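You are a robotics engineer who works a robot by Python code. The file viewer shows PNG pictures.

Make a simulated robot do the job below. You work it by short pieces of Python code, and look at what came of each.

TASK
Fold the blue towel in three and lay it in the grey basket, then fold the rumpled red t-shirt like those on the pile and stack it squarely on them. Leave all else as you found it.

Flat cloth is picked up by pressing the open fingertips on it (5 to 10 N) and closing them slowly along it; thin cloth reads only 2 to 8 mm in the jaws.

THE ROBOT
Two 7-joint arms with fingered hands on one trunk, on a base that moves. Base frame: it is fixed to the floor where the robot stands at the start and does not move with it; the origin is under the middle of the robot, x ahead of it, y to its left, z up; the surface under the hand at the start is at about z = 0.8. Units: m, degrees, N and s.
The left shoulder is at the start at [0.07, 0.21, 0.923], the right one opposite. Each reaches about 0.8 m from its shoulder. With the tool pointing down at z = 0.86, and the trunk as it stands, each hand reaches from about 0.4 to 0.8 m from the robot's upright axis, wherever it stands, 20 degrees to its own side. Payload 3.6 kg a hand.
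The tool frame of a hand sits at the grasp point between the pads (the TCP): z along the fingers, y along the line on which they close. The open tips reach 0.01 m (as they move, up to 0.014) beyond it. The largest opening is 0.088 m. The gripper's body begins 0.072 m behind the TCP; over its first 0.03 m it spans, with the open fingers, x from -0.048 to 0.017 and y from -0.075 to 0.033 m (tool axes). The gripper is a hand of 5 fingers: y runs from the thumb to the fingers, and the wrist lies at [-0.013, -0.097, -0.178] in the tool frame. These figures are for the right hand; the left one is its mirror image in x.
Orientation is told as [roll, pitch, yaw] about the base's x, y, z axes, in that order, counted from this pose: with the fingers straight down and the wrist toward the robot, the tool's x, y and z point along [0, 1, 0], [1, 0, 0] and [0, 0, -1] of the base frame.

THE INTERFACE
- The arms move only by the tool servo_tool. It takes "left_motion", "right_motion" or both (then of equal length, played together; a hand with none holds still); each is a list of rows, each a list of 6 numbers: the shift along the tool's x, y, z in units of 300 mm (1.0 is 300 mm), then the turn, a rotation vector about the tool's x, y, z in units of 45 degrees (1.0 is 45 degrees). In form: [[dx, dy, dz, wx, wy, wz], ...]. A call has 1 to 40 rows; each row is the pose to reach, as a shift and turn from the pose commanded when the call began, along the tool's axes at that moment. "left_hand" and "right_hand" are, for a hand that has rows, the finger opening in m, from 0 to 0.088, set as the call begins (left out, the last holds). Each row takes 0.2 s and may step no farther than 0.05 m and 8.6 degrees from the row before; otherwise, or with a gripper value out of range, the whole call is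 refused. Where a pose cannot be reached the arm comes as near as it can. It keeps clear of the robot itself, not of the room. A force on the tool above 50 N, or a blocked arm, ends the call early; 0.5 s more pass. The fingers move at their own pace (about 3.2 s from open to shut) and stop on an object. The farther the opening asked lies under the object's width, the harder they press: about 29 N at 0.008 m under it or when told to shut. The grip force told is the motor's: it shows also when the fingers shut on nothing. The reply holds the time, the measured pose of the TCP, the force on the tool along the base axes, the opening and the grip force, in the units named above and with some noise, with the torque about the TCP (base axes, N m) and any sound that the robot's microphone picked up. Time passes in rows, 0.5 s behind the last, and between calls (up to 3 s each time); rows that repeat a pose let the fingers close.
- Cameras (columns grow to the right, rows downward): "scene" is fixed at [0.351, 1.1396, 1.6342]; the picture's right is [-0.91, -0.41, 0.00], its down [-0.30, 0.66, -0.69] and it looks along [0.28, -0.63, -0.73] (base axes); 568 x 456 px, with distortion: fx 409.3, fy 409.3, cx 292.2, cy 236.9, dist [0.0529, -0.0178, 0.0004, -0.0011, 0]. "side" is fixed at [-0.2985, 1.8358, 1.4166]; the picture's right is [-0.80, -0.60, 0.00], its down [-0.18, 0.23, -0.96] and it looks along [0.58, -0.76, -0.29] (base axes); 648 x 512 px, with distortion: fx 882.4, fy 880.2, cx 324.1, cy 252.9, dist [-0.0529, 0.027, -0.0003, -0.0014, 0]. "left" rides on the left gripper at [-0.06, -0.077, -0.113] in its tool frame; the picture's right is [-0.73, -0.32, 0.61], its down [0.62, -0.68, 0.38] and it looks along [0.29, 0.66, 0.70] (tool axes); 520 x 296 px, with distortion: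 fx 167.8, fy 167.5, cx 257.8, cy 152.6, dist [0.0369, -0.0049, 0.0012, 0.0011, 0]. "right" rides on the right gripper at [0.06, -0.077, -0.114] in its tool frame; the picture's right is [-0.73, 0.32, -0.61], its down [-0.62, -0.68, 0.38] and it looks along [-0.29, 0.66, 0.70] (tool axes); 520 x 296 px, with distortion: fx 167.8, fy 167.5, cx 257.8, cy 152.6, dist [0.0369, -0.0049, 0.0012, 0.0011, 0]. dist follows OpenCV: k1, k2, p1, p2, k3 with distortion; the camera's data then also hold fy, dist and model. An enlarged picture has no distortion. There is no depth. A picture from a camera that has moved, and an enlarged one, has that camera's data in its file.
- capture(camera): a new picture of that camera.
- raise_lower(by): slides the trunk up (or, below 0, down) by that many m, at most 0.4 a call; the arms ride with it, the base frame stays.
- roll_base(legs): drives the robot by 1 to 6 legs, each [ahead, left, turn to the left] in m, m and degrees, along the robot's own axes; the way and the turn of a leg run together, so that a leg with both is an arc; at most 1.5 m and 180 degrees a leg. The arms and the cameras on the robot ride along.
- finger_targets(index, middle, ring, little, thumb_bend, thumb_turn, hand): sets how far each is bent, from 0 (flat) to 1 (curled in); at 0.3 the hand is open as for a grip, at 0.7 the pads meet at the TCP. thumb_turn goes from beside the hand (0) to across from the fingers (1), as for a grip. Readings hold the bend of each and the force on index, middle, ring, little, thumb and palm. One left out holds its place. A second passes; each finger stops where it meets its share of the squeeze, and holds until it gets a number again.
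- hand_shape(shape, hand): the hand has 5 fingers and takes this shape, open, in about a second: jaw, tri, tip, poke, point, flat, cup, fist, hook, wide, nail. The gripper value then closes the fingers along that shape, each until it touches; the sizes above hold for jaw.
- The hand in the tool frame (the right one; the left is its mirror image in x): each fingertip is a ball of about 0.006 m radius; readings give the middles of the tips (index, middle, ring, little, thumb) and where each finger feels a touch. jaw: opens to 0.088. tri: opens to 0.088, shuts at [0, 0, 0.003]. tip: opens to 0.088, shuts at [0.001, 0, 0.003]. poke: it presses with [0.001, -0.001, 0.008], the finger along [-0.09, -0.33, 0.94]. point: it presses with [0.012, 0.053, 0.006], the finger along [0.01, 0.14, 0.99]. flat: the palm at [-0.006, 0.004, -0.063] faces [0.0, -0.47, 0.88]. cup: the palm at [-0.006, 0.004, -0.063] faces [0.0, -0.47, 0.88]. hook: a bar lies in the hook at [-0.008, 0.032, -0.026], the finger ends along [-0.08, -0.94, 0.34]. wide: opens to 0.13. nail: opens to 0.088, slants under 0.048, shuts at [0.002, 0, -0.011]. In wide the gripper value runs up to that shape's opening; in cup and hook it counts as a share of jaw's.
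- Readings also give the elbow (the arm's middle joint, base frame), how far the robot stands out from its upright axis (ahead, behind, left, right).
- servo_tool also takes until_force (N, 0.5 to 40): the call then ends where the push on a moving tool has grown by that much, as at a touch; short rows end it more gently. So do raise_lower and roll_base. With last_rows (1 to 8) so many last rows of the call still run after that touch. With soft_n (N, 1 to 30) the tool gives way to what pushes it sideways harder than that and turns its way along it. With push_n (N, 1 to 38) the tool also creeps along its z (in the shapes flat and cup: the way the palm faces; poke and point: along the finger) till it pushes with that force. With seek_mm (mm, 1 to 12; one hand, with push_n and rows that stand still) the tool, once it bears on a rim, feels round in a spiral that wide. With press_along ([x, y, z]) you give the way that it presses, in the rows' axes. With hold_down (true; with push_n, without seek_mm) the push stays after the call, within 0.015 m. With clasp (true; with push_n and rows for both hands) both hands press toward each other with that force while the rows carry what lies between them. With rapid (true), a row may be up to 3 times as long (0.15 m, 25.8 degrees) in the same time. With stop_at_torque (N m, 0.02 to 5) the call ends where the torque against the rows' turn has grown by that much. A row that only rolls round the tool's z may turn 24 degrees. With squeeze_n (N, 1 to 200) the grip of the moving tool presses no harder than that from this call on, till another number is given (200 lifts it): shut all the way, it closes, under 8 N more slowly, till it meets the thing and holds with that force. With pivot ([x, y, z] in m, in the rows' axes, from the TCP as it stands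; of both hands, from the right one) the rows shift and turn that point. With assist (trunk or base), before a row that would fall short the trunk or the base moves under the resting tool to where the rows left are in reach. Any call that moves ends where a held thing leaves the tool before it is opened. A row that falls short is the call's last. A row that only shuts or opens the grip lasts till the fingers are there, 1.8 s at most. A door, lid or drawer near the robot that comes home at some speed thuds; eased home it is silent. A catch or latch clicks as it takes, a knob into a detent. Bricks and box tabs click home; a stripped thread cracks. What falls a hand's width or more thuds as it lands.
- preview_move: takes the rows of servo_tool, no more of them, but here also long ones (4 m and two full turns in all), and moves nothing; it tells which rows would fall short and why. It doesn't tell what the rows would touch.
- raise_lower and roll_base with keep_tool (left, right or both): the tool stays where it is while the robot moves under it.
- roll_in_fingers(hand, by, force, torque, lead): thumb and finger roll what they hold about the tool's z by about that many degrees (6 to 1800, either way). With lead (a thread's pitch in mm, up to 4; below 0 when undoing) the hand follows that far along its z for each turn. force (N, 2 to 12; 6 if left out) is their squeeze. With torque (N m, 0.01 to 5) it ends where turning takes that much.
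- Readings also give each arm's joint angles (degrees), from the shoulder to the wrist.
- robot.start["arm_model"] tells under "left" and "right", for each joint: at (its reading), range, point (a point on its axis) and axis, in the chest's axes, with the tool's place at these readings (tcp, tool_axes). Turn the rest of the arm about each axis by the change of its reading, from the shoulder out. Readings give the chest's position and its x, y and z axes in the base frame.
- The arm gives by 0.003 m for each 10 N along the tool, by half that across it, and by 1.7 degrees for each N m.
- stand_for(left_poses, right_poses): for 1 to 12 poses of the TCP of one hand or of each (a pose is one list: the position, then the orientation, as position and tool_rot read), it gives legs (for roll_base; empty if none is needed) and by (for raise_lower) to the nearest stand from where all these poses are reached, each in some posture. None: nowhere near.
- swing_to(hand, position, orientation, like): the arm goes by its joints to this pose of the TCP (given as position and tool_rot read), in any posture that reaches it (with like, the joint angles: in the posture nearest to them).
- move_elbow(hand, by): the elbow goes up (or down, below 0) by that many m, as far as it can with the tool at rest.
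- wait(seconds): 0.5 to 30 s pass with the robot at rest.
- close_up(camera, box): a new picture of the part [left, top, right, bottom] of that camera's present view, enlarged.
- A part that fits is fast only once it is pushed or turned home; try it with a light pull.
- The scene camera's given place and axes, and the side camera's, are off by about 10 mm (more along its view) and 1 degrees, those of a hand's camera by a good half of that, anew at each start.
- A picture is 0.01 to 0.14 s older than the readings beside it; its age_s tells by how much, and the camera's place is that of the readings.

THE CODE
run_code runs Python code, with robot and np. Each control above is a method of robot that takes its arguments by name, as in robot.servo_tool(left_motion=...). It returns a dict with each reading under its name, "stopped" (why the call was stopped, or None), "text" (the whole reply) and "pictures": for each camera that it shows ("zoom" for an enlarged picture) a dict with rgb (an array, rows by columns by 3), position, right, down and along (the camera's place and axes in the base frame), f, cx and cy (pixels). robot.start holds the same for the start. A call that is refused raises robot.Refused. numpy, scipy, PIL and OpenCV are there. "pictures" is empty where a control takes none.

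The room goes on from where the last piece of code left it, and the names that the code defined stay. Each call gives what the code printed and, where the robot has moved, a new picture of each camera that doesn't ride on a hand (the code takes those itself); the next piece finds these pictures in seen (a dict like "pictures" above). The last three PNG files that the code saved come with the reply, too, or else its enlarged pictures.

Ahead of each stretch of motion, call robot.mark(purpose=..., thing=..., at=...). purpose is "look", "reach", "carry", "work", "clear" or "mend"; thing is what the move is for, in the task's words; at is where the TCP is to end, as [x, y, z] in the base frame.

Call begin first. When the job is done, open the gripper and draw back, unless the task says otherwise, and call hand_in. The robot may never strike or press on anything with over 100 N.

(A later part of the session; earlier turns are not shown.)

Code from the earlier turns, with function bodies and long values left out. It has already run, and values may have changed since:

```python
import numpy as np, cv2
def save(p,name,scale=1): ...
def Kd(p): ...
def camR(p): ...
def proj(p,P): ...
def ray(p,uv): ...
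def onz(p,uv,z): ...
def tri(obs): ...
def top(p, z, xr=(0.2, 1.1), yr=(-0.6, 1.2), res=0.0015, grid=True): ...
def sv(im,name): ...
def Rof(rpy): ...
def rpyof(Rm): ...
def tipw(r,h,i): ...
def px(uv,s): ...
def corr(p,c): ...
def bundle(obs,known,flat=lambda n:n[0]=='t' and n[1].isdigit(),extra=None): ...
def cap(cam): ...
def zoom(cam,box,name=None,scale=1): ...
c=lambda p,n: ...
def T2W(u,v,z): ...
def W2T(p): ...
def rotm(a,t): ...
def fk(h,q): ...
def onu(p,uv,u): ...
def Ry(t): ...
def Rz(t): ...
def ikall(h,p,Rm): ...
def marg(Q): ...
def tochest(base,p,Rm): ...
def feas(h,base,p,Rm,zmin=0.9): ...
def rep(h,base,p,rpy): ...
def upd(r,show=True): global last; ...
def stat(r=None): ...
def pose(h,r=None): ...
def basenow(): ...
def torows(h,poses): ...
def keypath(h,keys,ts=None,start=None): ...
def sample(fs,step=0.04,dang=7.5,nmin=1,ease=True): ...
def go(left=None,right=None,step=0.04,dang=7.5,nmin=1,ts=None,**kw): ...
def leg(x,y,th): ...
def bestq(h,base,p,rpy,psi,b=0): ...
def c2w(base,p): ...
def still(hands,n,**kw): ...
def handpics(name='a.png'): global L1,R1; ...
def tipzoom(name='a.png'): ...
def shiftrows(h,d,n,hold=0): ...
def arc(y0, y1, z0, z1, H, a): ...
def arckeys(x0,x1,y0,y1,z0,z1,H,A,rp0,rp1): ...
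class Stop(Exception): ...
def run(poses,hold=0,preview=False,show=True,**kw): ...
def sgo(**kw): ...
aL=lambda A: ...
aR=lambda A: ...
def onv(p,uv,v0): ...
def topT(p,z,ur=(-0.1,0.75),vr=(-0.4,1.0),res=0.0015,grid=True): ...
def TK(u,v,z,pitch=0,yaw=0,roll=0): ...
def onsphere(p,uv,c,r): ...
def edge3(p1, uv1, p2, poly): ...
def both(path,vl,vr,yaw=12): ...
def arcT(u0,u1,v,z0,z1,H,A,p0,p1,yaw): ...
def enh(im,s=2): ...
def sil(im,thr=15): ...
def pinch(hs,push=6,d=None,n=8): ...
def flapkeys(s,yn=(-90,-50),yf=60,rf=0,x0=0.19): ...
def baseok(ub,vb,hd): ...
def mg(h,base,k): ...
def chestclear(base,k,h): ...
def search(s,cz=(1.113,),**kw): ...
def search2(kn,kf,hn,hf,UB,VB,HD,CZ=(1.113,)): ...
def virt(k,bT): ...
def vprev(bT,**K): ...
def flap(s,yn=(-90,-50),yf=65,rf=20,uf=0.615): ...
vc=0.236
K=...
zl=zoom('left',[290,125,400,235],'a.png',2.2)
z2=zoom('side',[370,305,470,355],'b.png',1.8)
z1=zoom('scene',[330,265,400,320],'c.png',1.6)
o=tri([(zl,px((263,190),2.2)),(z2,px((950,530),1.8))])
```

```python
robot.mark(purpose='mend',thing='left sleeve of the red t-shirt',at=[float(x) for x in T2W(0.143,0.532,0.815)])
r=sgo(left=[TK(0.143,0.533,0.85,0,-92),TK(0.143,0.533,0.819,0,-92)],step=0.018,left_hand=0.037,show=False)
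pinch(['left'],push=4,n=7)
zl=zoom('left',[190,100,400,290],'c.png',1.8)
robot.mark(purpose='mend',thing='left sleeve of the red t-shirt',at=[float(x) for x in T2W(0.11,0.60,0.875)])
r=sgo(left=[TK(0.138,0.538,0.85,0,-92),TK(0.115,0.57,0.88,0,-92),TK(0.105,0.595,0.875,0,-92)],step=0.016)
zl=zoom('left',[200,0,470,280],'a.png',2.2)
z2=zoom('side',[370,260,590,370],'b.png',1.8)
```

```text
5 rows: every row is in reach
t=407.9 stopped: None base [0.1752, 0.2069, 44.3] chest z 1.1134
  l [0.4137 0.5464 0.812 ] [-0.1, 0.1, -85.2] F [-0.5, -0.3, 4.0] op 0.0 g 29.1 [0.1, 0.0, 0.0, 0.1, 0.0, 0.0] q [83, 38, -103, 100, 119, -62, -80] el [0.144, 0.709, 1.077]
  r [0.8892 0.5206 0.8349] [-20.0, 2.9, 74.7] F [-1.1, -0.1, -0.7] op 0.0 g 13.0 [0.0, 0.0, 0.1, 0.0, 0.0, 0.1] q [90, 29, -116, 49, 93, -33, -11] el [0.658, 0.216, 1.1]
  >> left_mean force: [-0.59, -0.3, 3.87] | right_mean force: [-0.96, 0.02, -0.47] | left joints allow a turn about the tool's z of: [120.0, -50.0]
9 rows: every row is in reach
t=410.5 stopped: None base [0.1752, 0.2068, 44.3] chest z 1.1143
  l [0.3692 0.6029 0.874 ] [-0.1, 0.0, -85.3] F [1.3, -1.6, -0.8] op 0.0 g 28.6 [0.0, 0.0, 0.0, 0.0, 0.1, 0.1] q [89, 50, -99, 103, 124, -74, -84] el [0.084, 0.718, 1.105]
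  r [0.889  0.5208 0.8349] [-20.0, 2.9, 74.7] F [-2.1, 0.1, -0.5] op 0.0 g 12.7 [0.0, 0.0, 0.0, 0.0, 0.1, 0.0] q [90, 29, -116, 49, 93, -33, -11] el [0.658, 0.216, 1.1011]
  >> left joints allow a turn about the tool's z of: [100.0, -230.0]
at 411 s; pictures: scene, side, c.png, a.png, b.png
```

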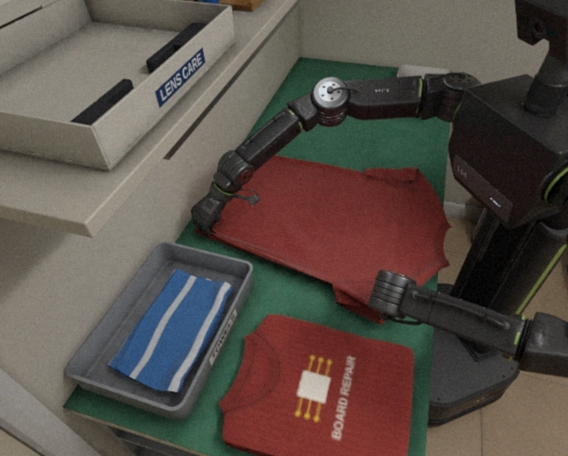

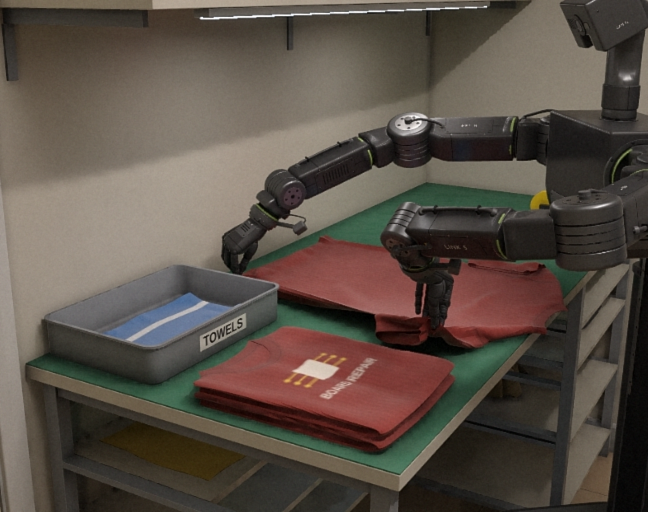

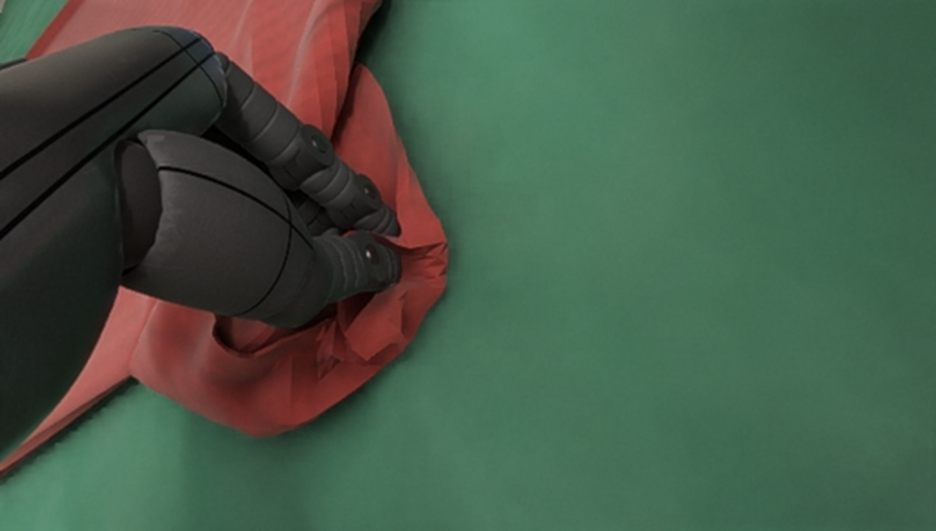

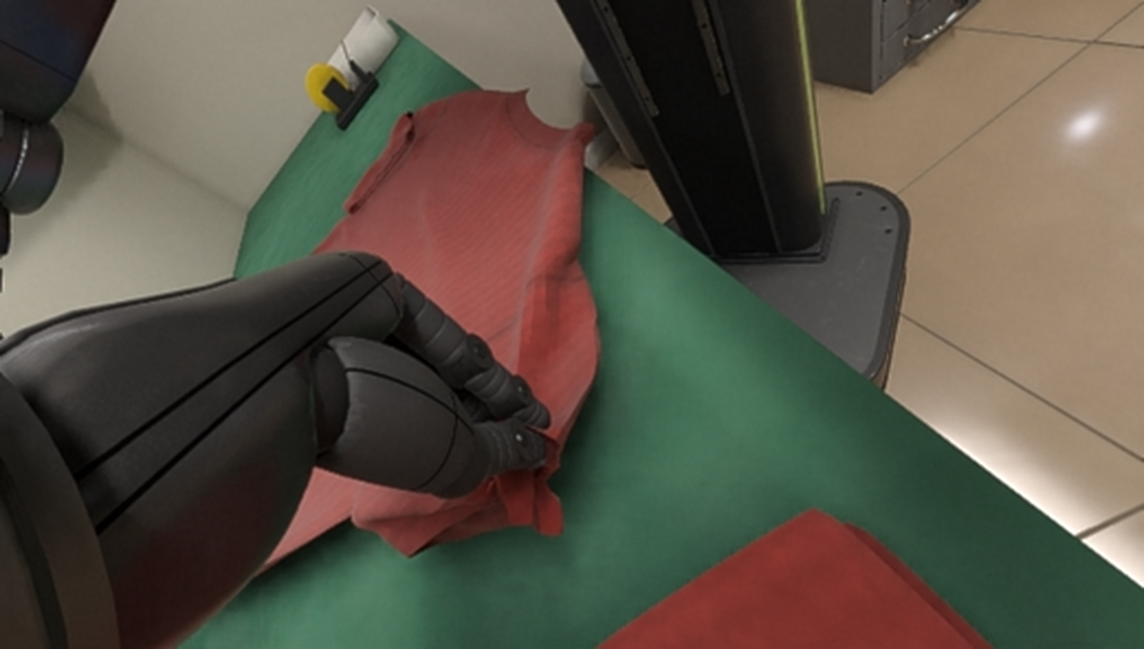

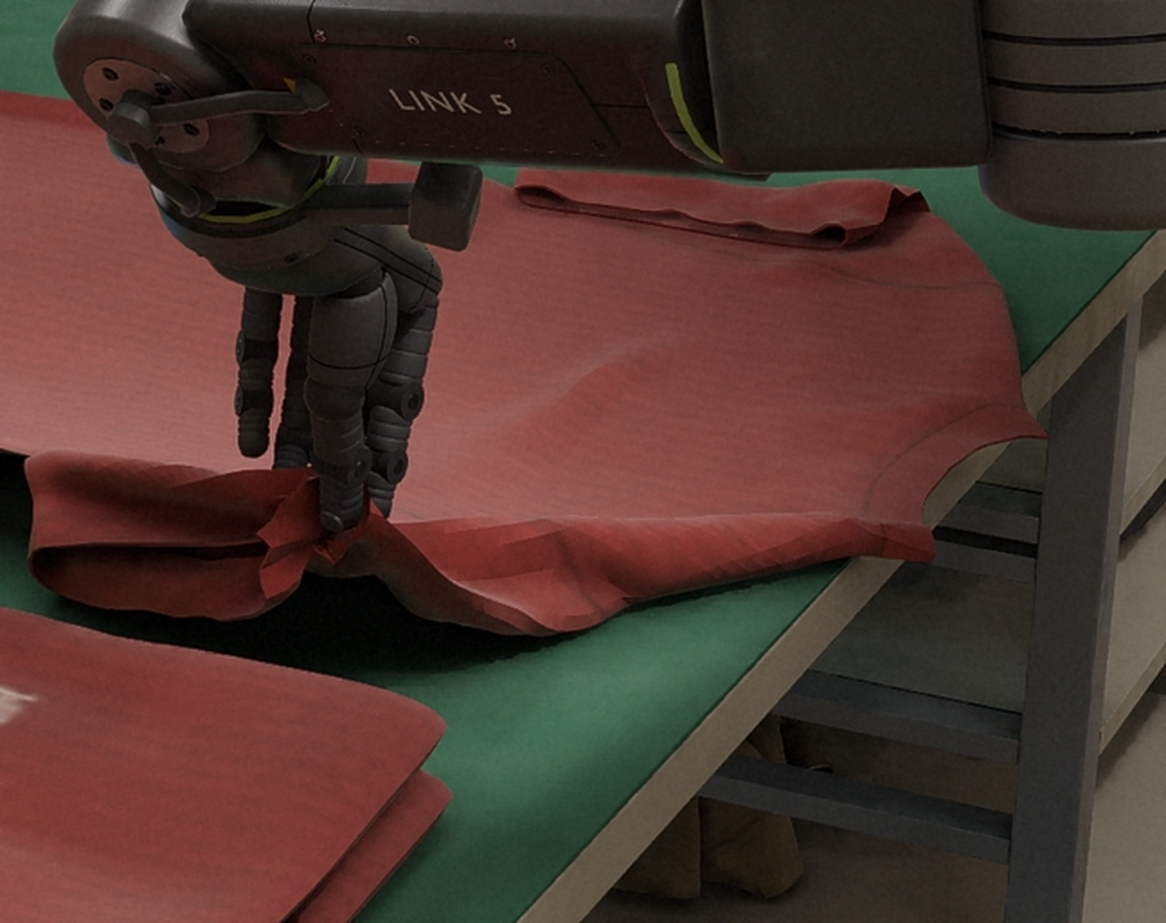

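```python
z1=zoom('scene',[170,120,470,340]); sv(topT(z1,0.806,(-0.08,0.72),(-0.08,0.68),0.0008),'c.png')
sv(topT(zl,0.806,(-0.08,0.33),(0.22,0.68),0.0005),'a.png')
z2=zoom('side',[400,300,560,370],'b.png',1.9)
```

```text
at 411 s; pictures: c.png, a.png, b.png
```

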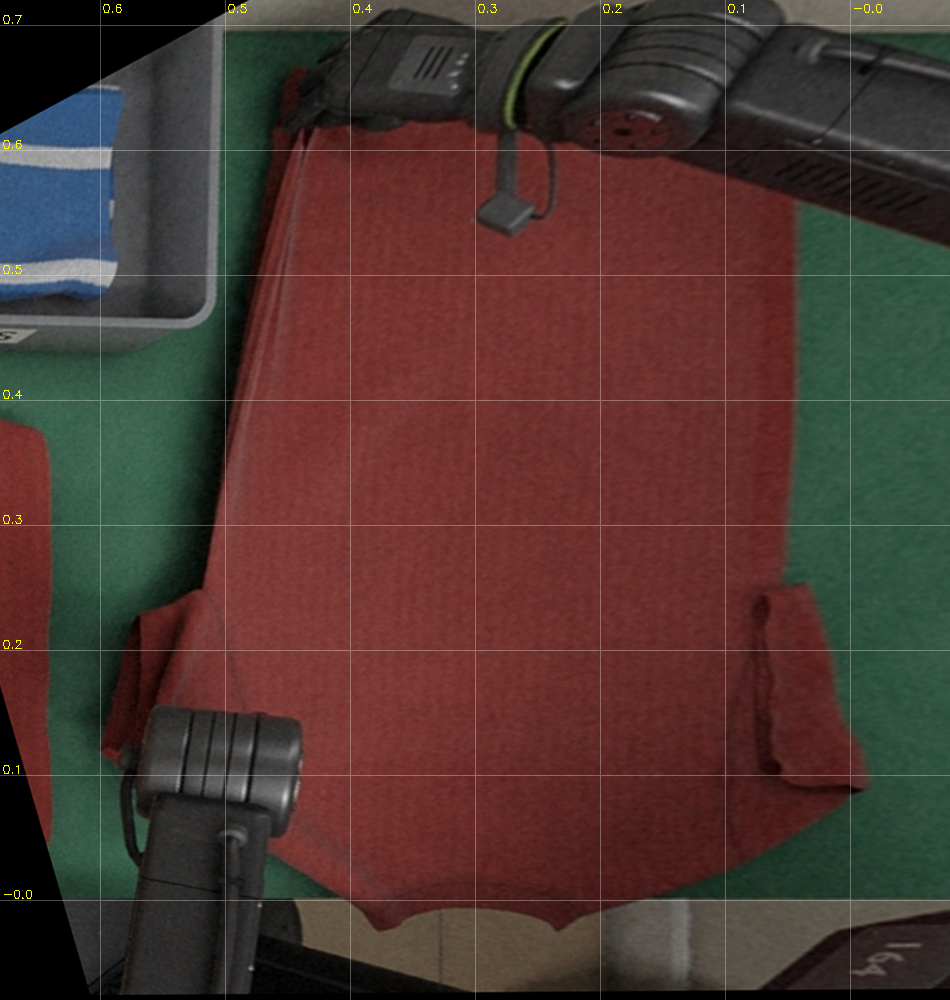

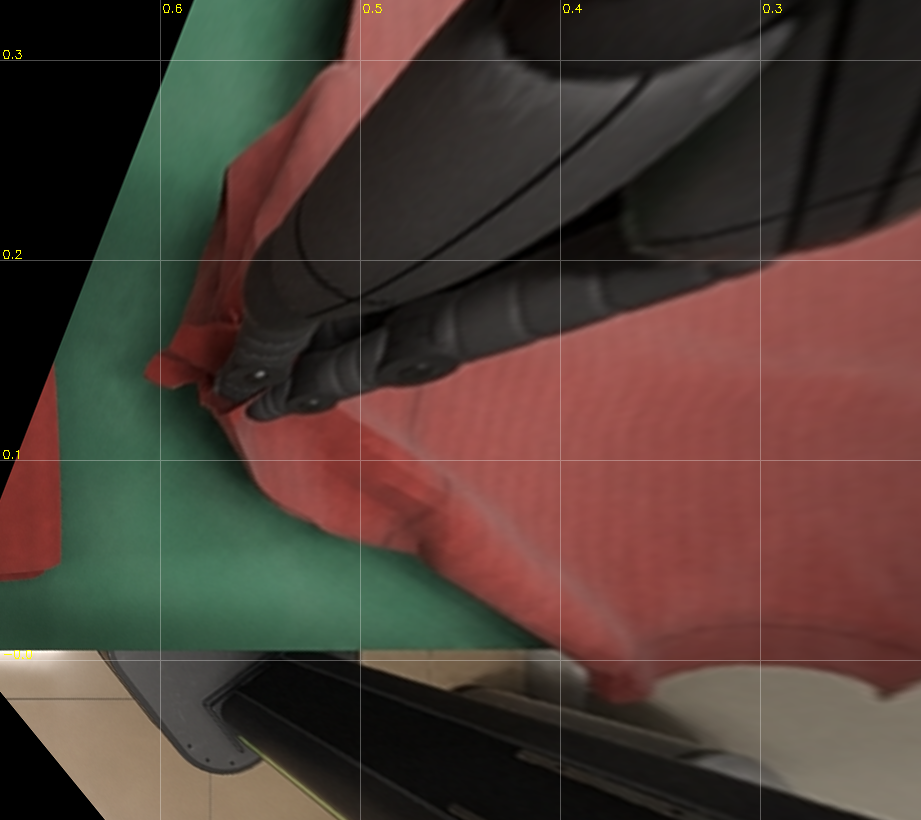

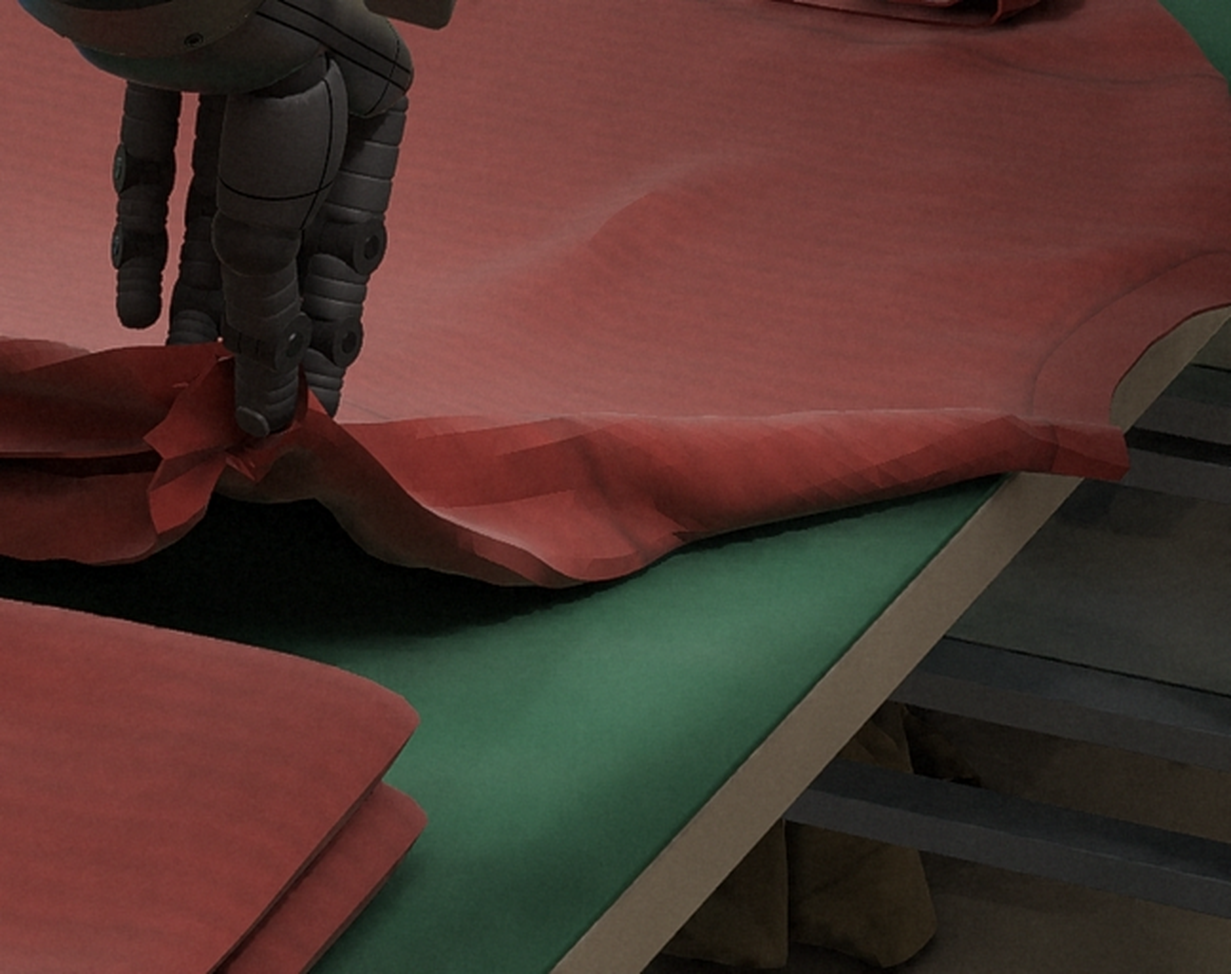

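```python
K=dict(left=[TK(0.108,0.596,0.85,0,-92),TK(0.112,0.596,0.823,0,-92)],right=[TK(0.612,0.468,0.833,3,68,-20),TK(0.610,0.482,0.827,3,68,-20)])
robot.mark(purpose='mend',thing='left sleeve of the red t-shirt',at=[float(x) for x in K['left'][-1][0]])
r=sgo(step=0.014,ts=[1,2],show=False,**K)
r=run({'left':shiftrows('left',[0,0,0.003],5,0)},left_hand=0.04,show=False)
r=sgo(left=[TK(0.112,0.596,0.85,0,-92),TK(0.105,0.596,0.875,0,-92)],step=0.02)
zl=zoom('left',[200,0,470,280],'a.png',2.2)
z2=zoom('side',[360,290,560,380],'b.png',1.9)
sv(topT(zl,0.808,(-0.08,0.33),(0.28,0.70),0.0005),'c.png')
```

```text
5 rows: every row is in reach
4 rows: every row is in reach
t=415.9 stopped: None base [0.1752, 0.2069, 44.3] chest z 1.1134
  l [0.3688 0.6043 0.8752] [0.4, -0.3, -85.2] F [-0.2, -0.5, -0.1] op 0.0402 g 0.0 [0.0, 0.0, 0.1, 0.1, 0.1, 0.0] q [89, 50, -99, 104, 124, -74, -85] el [0.081, 0.718, 1.104]
  r [0.8839 0.5504 0.8269] [-19.9, 3.0, 74.7] F [-1.1, -0.4, -0.6] op 0.0 g 13.1 [0.1, 0.0, 0.1, 0.1, 0.0, 0.0] q [86, 21, -112, 38, 97, -35, -17] el [0.641, 0.251, 1.083]
  >> left joints allow a turn about the tool's z of: [100.0, -230.0]
at 416 s; pictures: scene, side, a.png, b.png, c.png
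```

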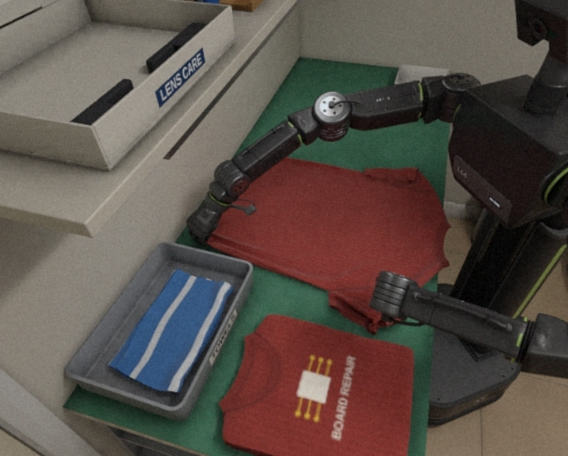

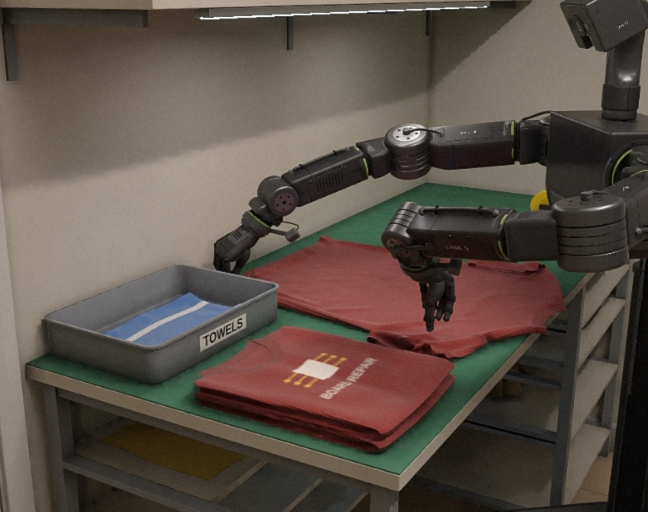

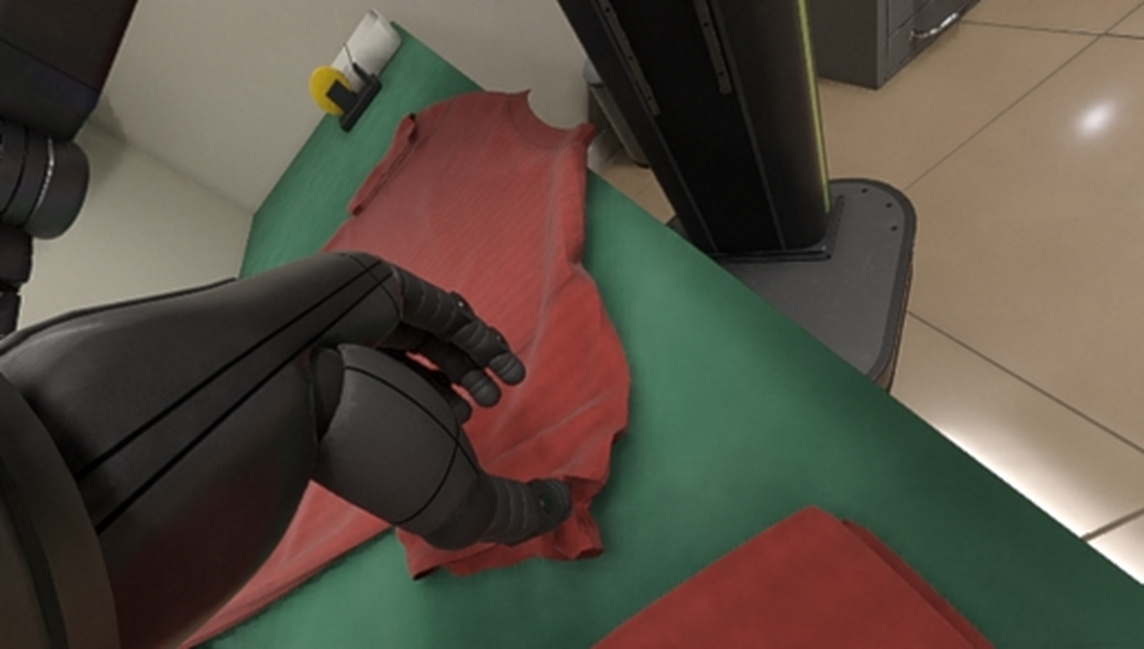

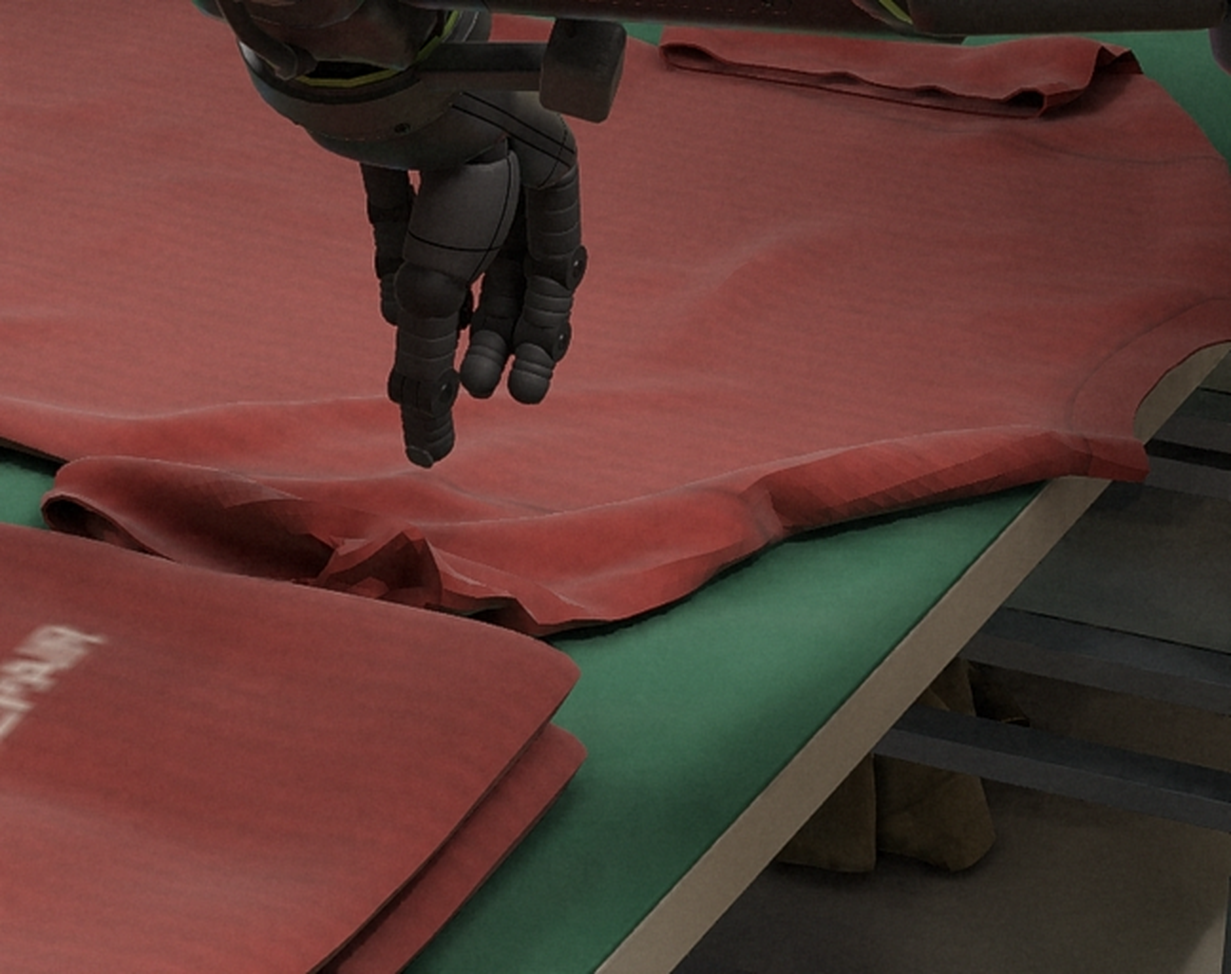

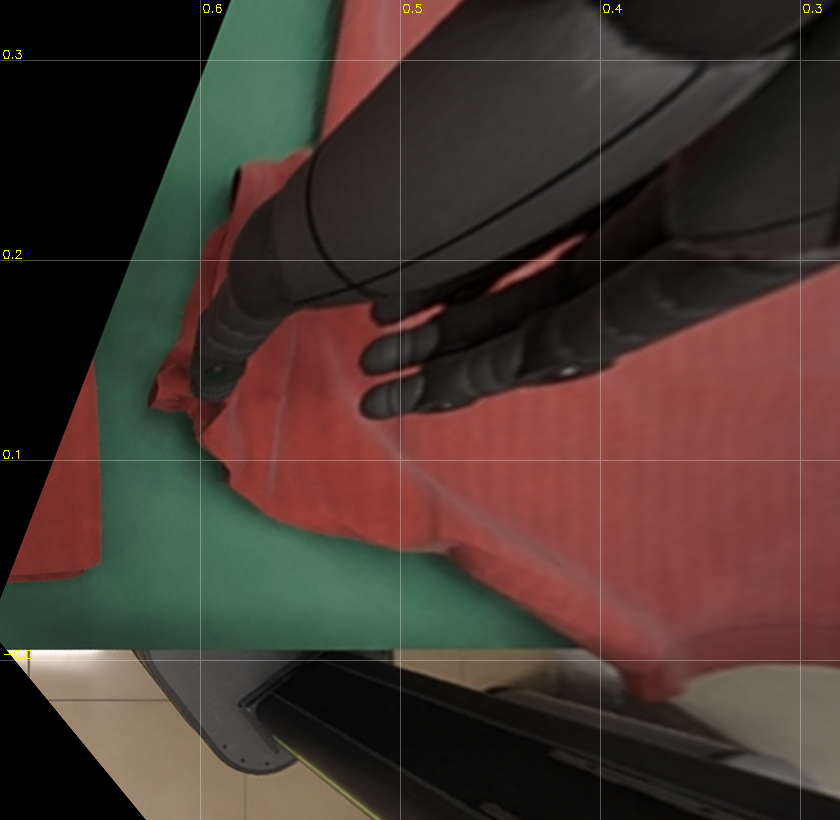

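```python
zl=zoom('left',[285,140,395,250],'a.png',2.2)
z1=zoom('scene',[320,275,410,345],'c.png',1.7)
sv(topT(z1,0.81,(0.03,0.30),(0.45,0.68),0.0003),'b.png')
```

```text
at 416 s; pictures: a.png, c.png, b.png
```

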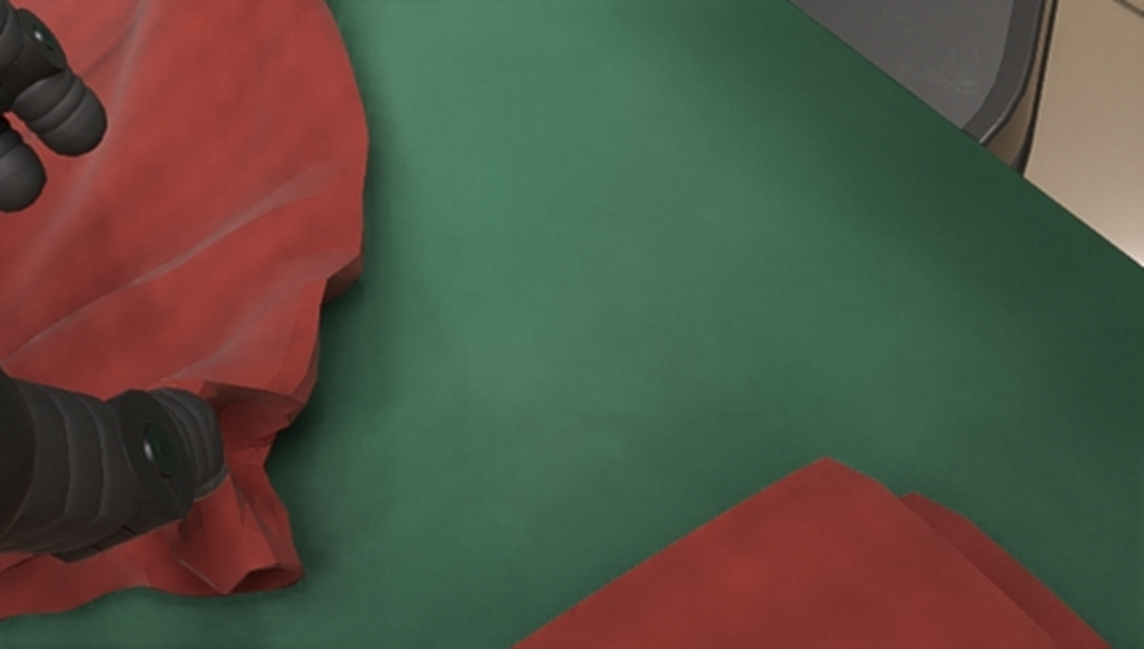

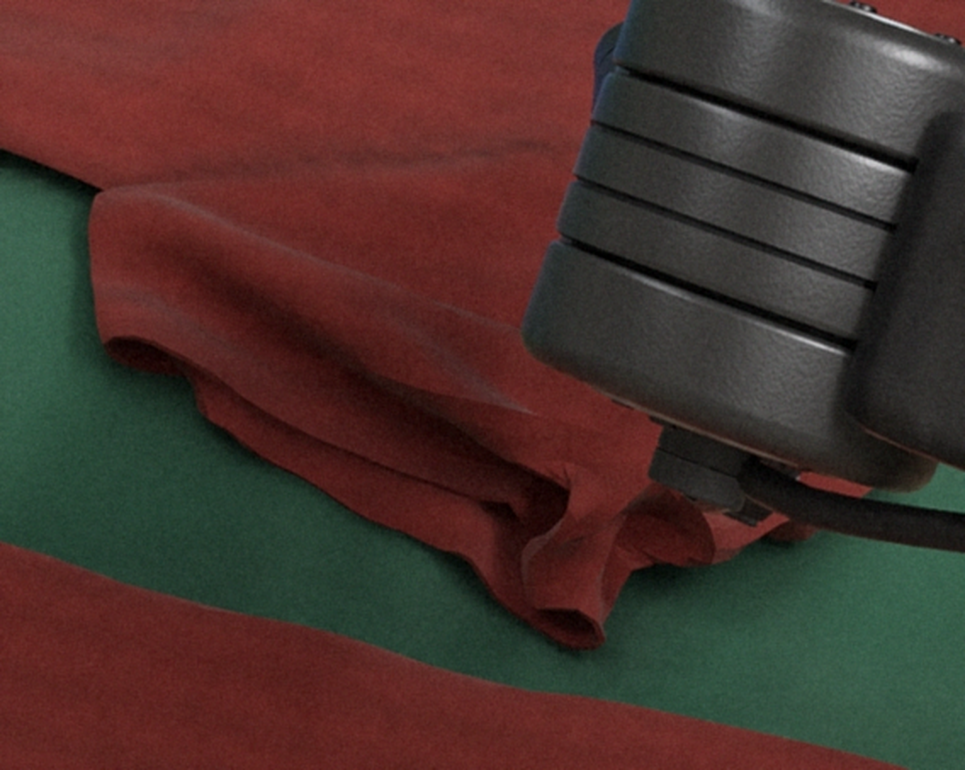

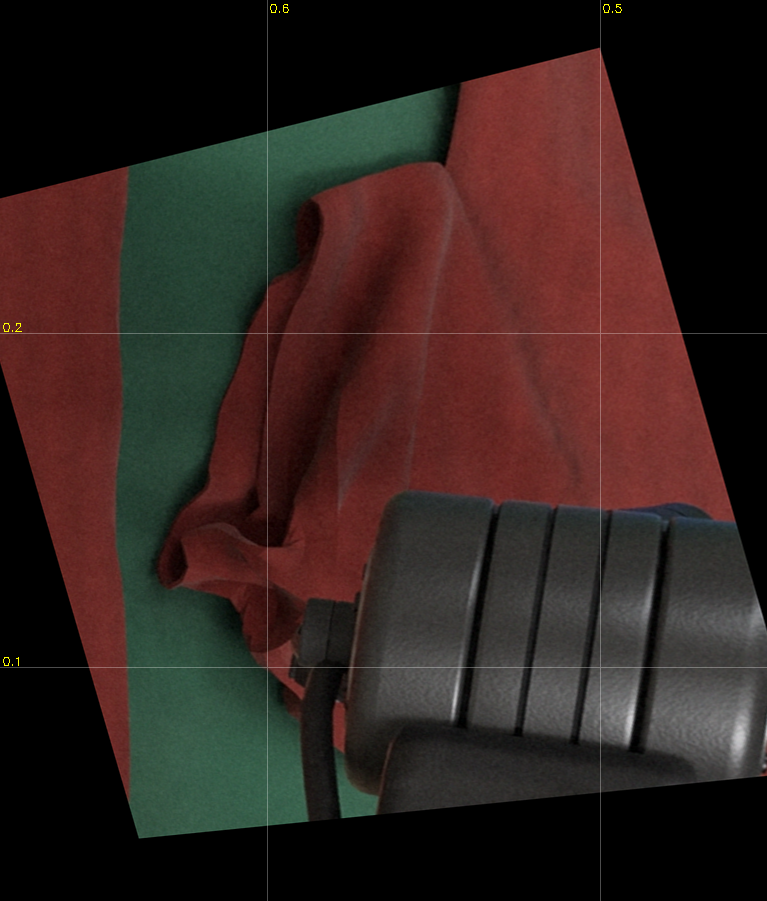

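```python
robot.mark(purpose='reach',thing='left sleeve of the red t-shirt',at=[float(x) for x in T2W(0.132,0.612,0.812)])
r=sgo(left=[TK(0.128,0.611,0.852,-2,-52),TK(0.132,0.613,0.817,-2,-45)],step=0.018,dang=8,left_hand=0.036,show=False)
zl=zoom('left',[190,100,400,290],'c.png',1.8)
pinch(['left'],push=4,n=7)
zl=zoom('left',[190,100,400,290],'a.png',1.8)
z1=zoom('scene',[320,275,410,345],'b.png',1.5)
```

```text
8 rows: every row is in reach
t=423.3 stopped: None base [0.1752, 0.2069, 44.3] chest z 1.1125
  l [0.3941 0.6238 0.812 ] [0.1, -2.0, -38.7] F [-0.6, 0.6, 4.4] op 0.0 g 28.9 [0.0, 0.1, 0.0, 0.1, 0.0, 0.1] q [86, 56, -108, 109, 109, -39, -46] el [0.046, 0.716, 1.089]
  r [0.8837 0.5504 0.8271] [-19.9, 3.0, 74.7] F [-1.7, -0.3, -0.8] op 0.0 g 13.0 [0.1, 0.0, 0.0, 0.0, 0.0, 0.1] q [86, 22, -112, 38, 97, -35, -17] el [0.641, 0.251, 1.083]
  >> left_mean force: [-0.29, 0.2, 3.54] | right_mean force: [-1.19, -0.38, -0.55] | left joints allow a turn about the tool's z of: [140.0, -10.0]
at 423 s; pictures: scene, side, c.png, a.png, b.png
```

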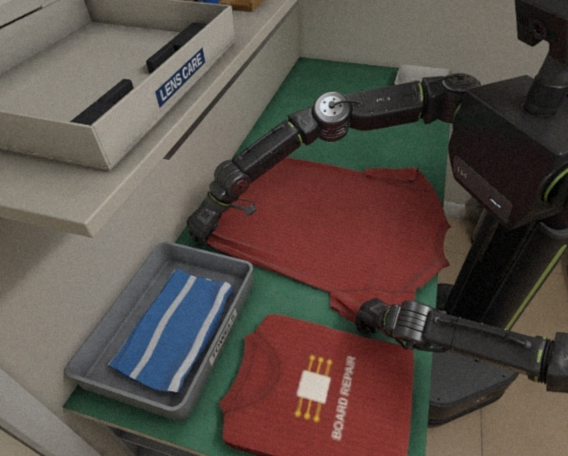

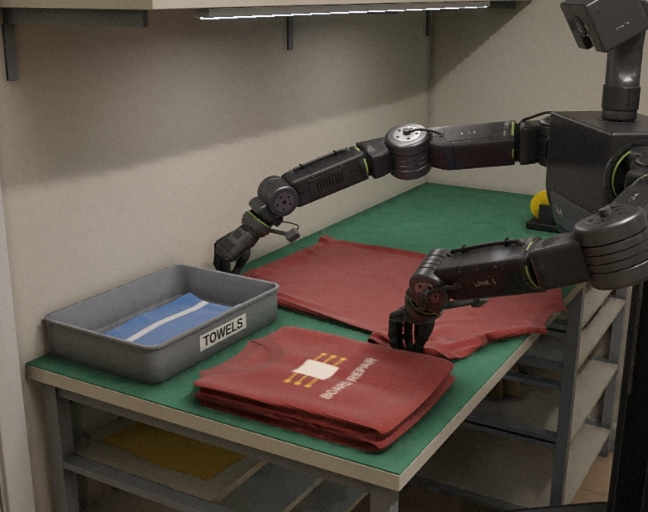

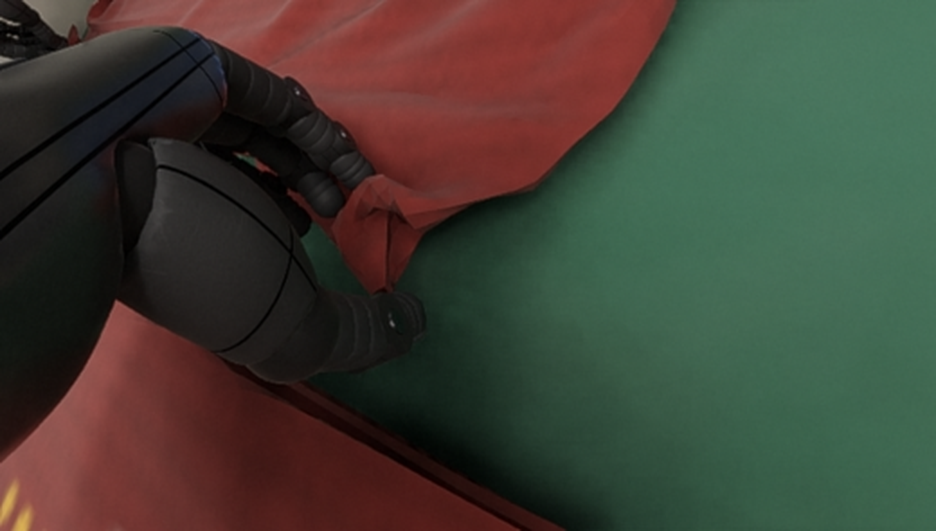

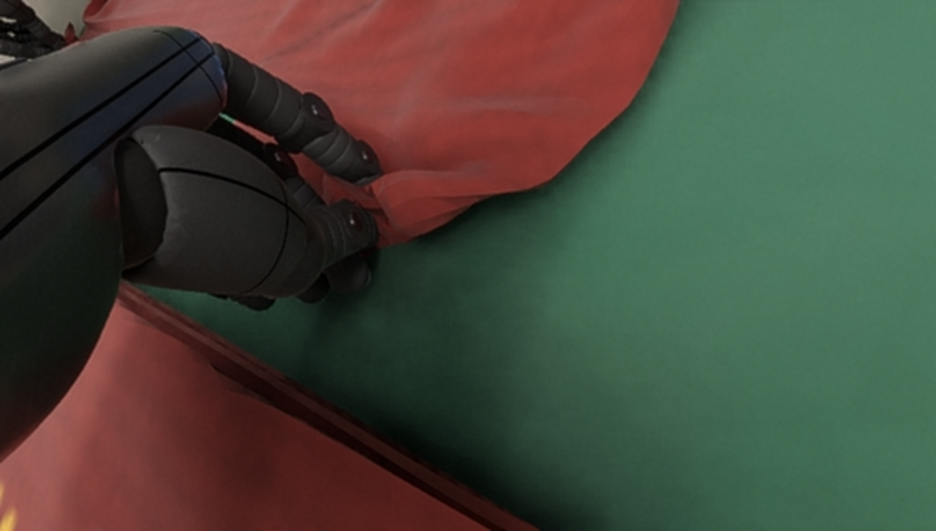

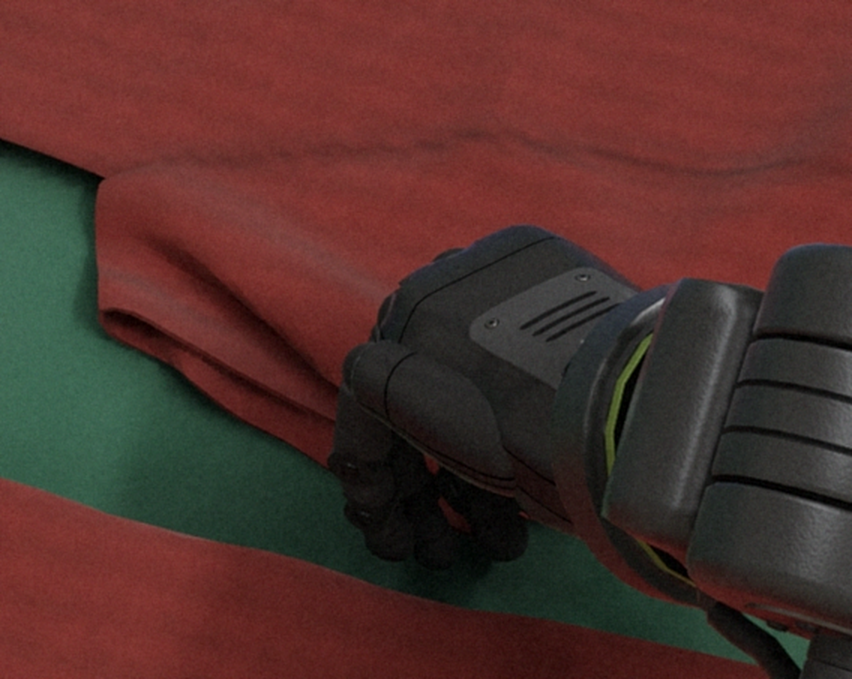

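```python
robot.mark(purpose='work',thing='left side of the red t-shirt',at=[float(x) for x in T2W(0.125,0.25,0.835)])
K=dict(left=[TK(0.128,0.611,0.845,-2,-47),TK(0.118,0.585,0.905,-2,-55)],right=[TK(0.611,0.482,0.838,3,68,-20),TK(0.612,0.478,0.858,3,68,-20)])
r=sgo(step=0.018,ts=[1,2.8],**K)
zl=zoom('left',[200,0,470,280],'a.png',2.2)
z2=zoom('side',[340,260,590,380],'b.png',1.9)
```

```text
7 rows: every row is in reach
t=425.2 stopped: None base [0.1752, 0.2069, 44.3] chest z 1.1157
  l [0.383  0.5943 0.904 ] [-0.3, -1.8, -48.2] F [0.2, -0.2, -0.8] op 0.0 g 29.1 [0.1, 0.0, 0.1, 0.0, 0.0, 0.1] q [94, 59, -102, 116, 115, -52, -46] el [0.035, 0.715, 1.123]
  r [0.8861 0.5463 0.8582] [-19.9, 3.0, 74.8] F [-1.3, -0.1, -1.2] op 0.0 g 12.4 [0.1, 0.1, 0.0, 0.1, 0.0, 0.0] q [90, 24, -112, 42, 95, -38, -15] el [0.648, 0.24, 1.103]
  >> left joints allow a turn about the tool's z of: [130.0, -200.0] | right joints allow a turn about the tool's z of: [0.0, 0.0]
at 425 s; pictures: scene, side, a.png, b.png
```

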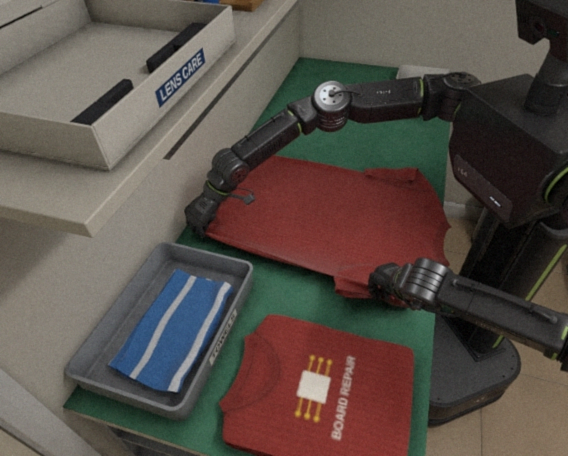

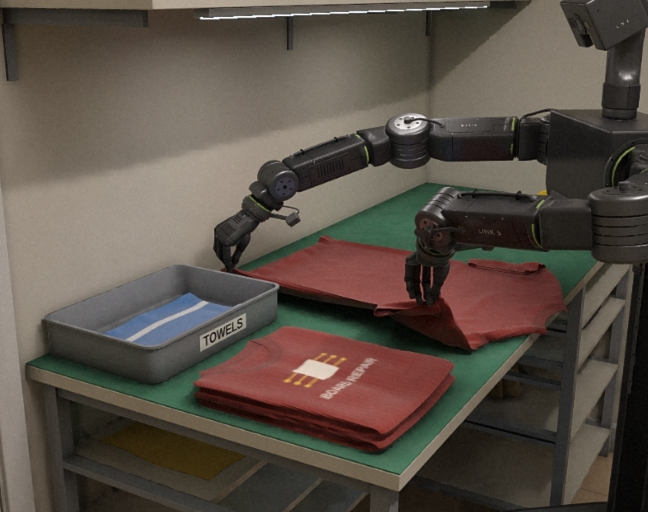

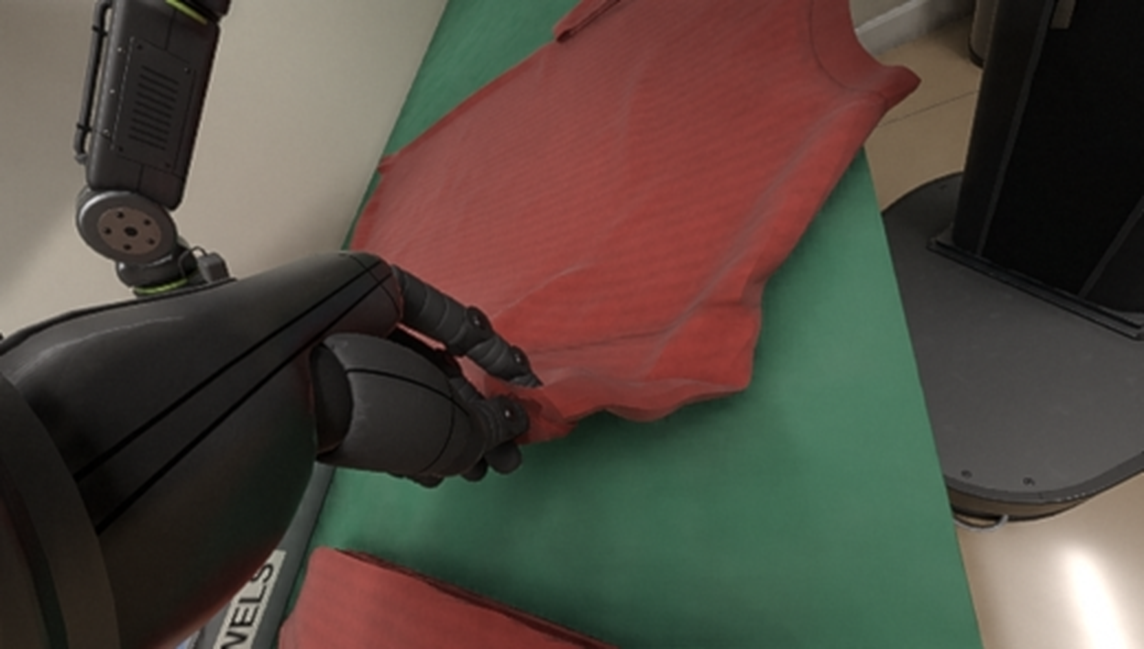

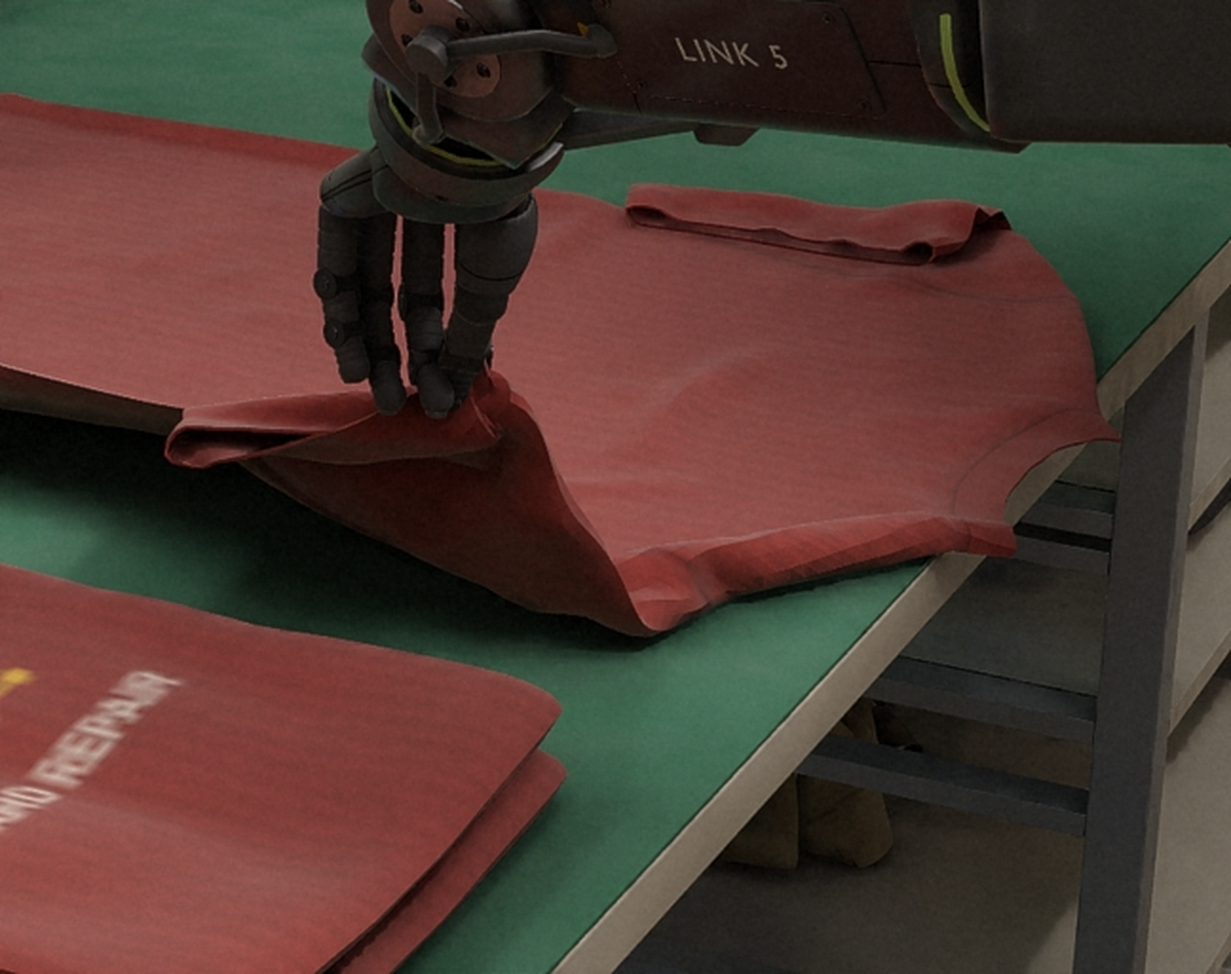

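```python
K=dict(left=[TK(0.110,0.555,0.965,-2,-60),TK(0.112,0.48,0.985,-2,-65)],right=[TK(0.612,0.457,0.878,3,68,-20),TK(0.612,0.425,0.887,3,68,-20)])
r=sgo(step=0.02,ts=[1,2.1],**K)
zl=zoom('left',[200,0,470,280],'a.png',2.2)
z2=zoom('side',[340,220,590,360],'b.png',1.9)
```

```text
9 rows: every row is in reach
t=427.6 stopped: None base [0.1752, 0.2069, 44.3] chest z 1.1134
  l [0.3893 0.4894 0.9847] [0.4, -2.0, -58.3] F [0.6, -0.6, -0.4] op 0.0 g 29.0 [0.0, 0.0, 0.0, 0.0, 0.0, 0.0] q [104, 50, -96, 127, 119, -54, -32] el [0.082, 0.714, 1.164]
  r [0.8922 0.493  0.887 ] [-19.9, 3.0, 74.7] F [-1.6, 0.3, -0.8] op 0.0 g 12.8 [0.0, 0.0, 0.0, 0.0, 0.0, 0.0] q [98, 36, -117, 59, 92, -37, -9] el [0.669, 0.178, 1.136]
  >> left joints allow a turn about the tool's z of: [90.0, -50.0] | right joints allow a turn about the tool's z of: [0.0, -30.0]
at 428 s; pictures: scene, side, a.png, b.png
```

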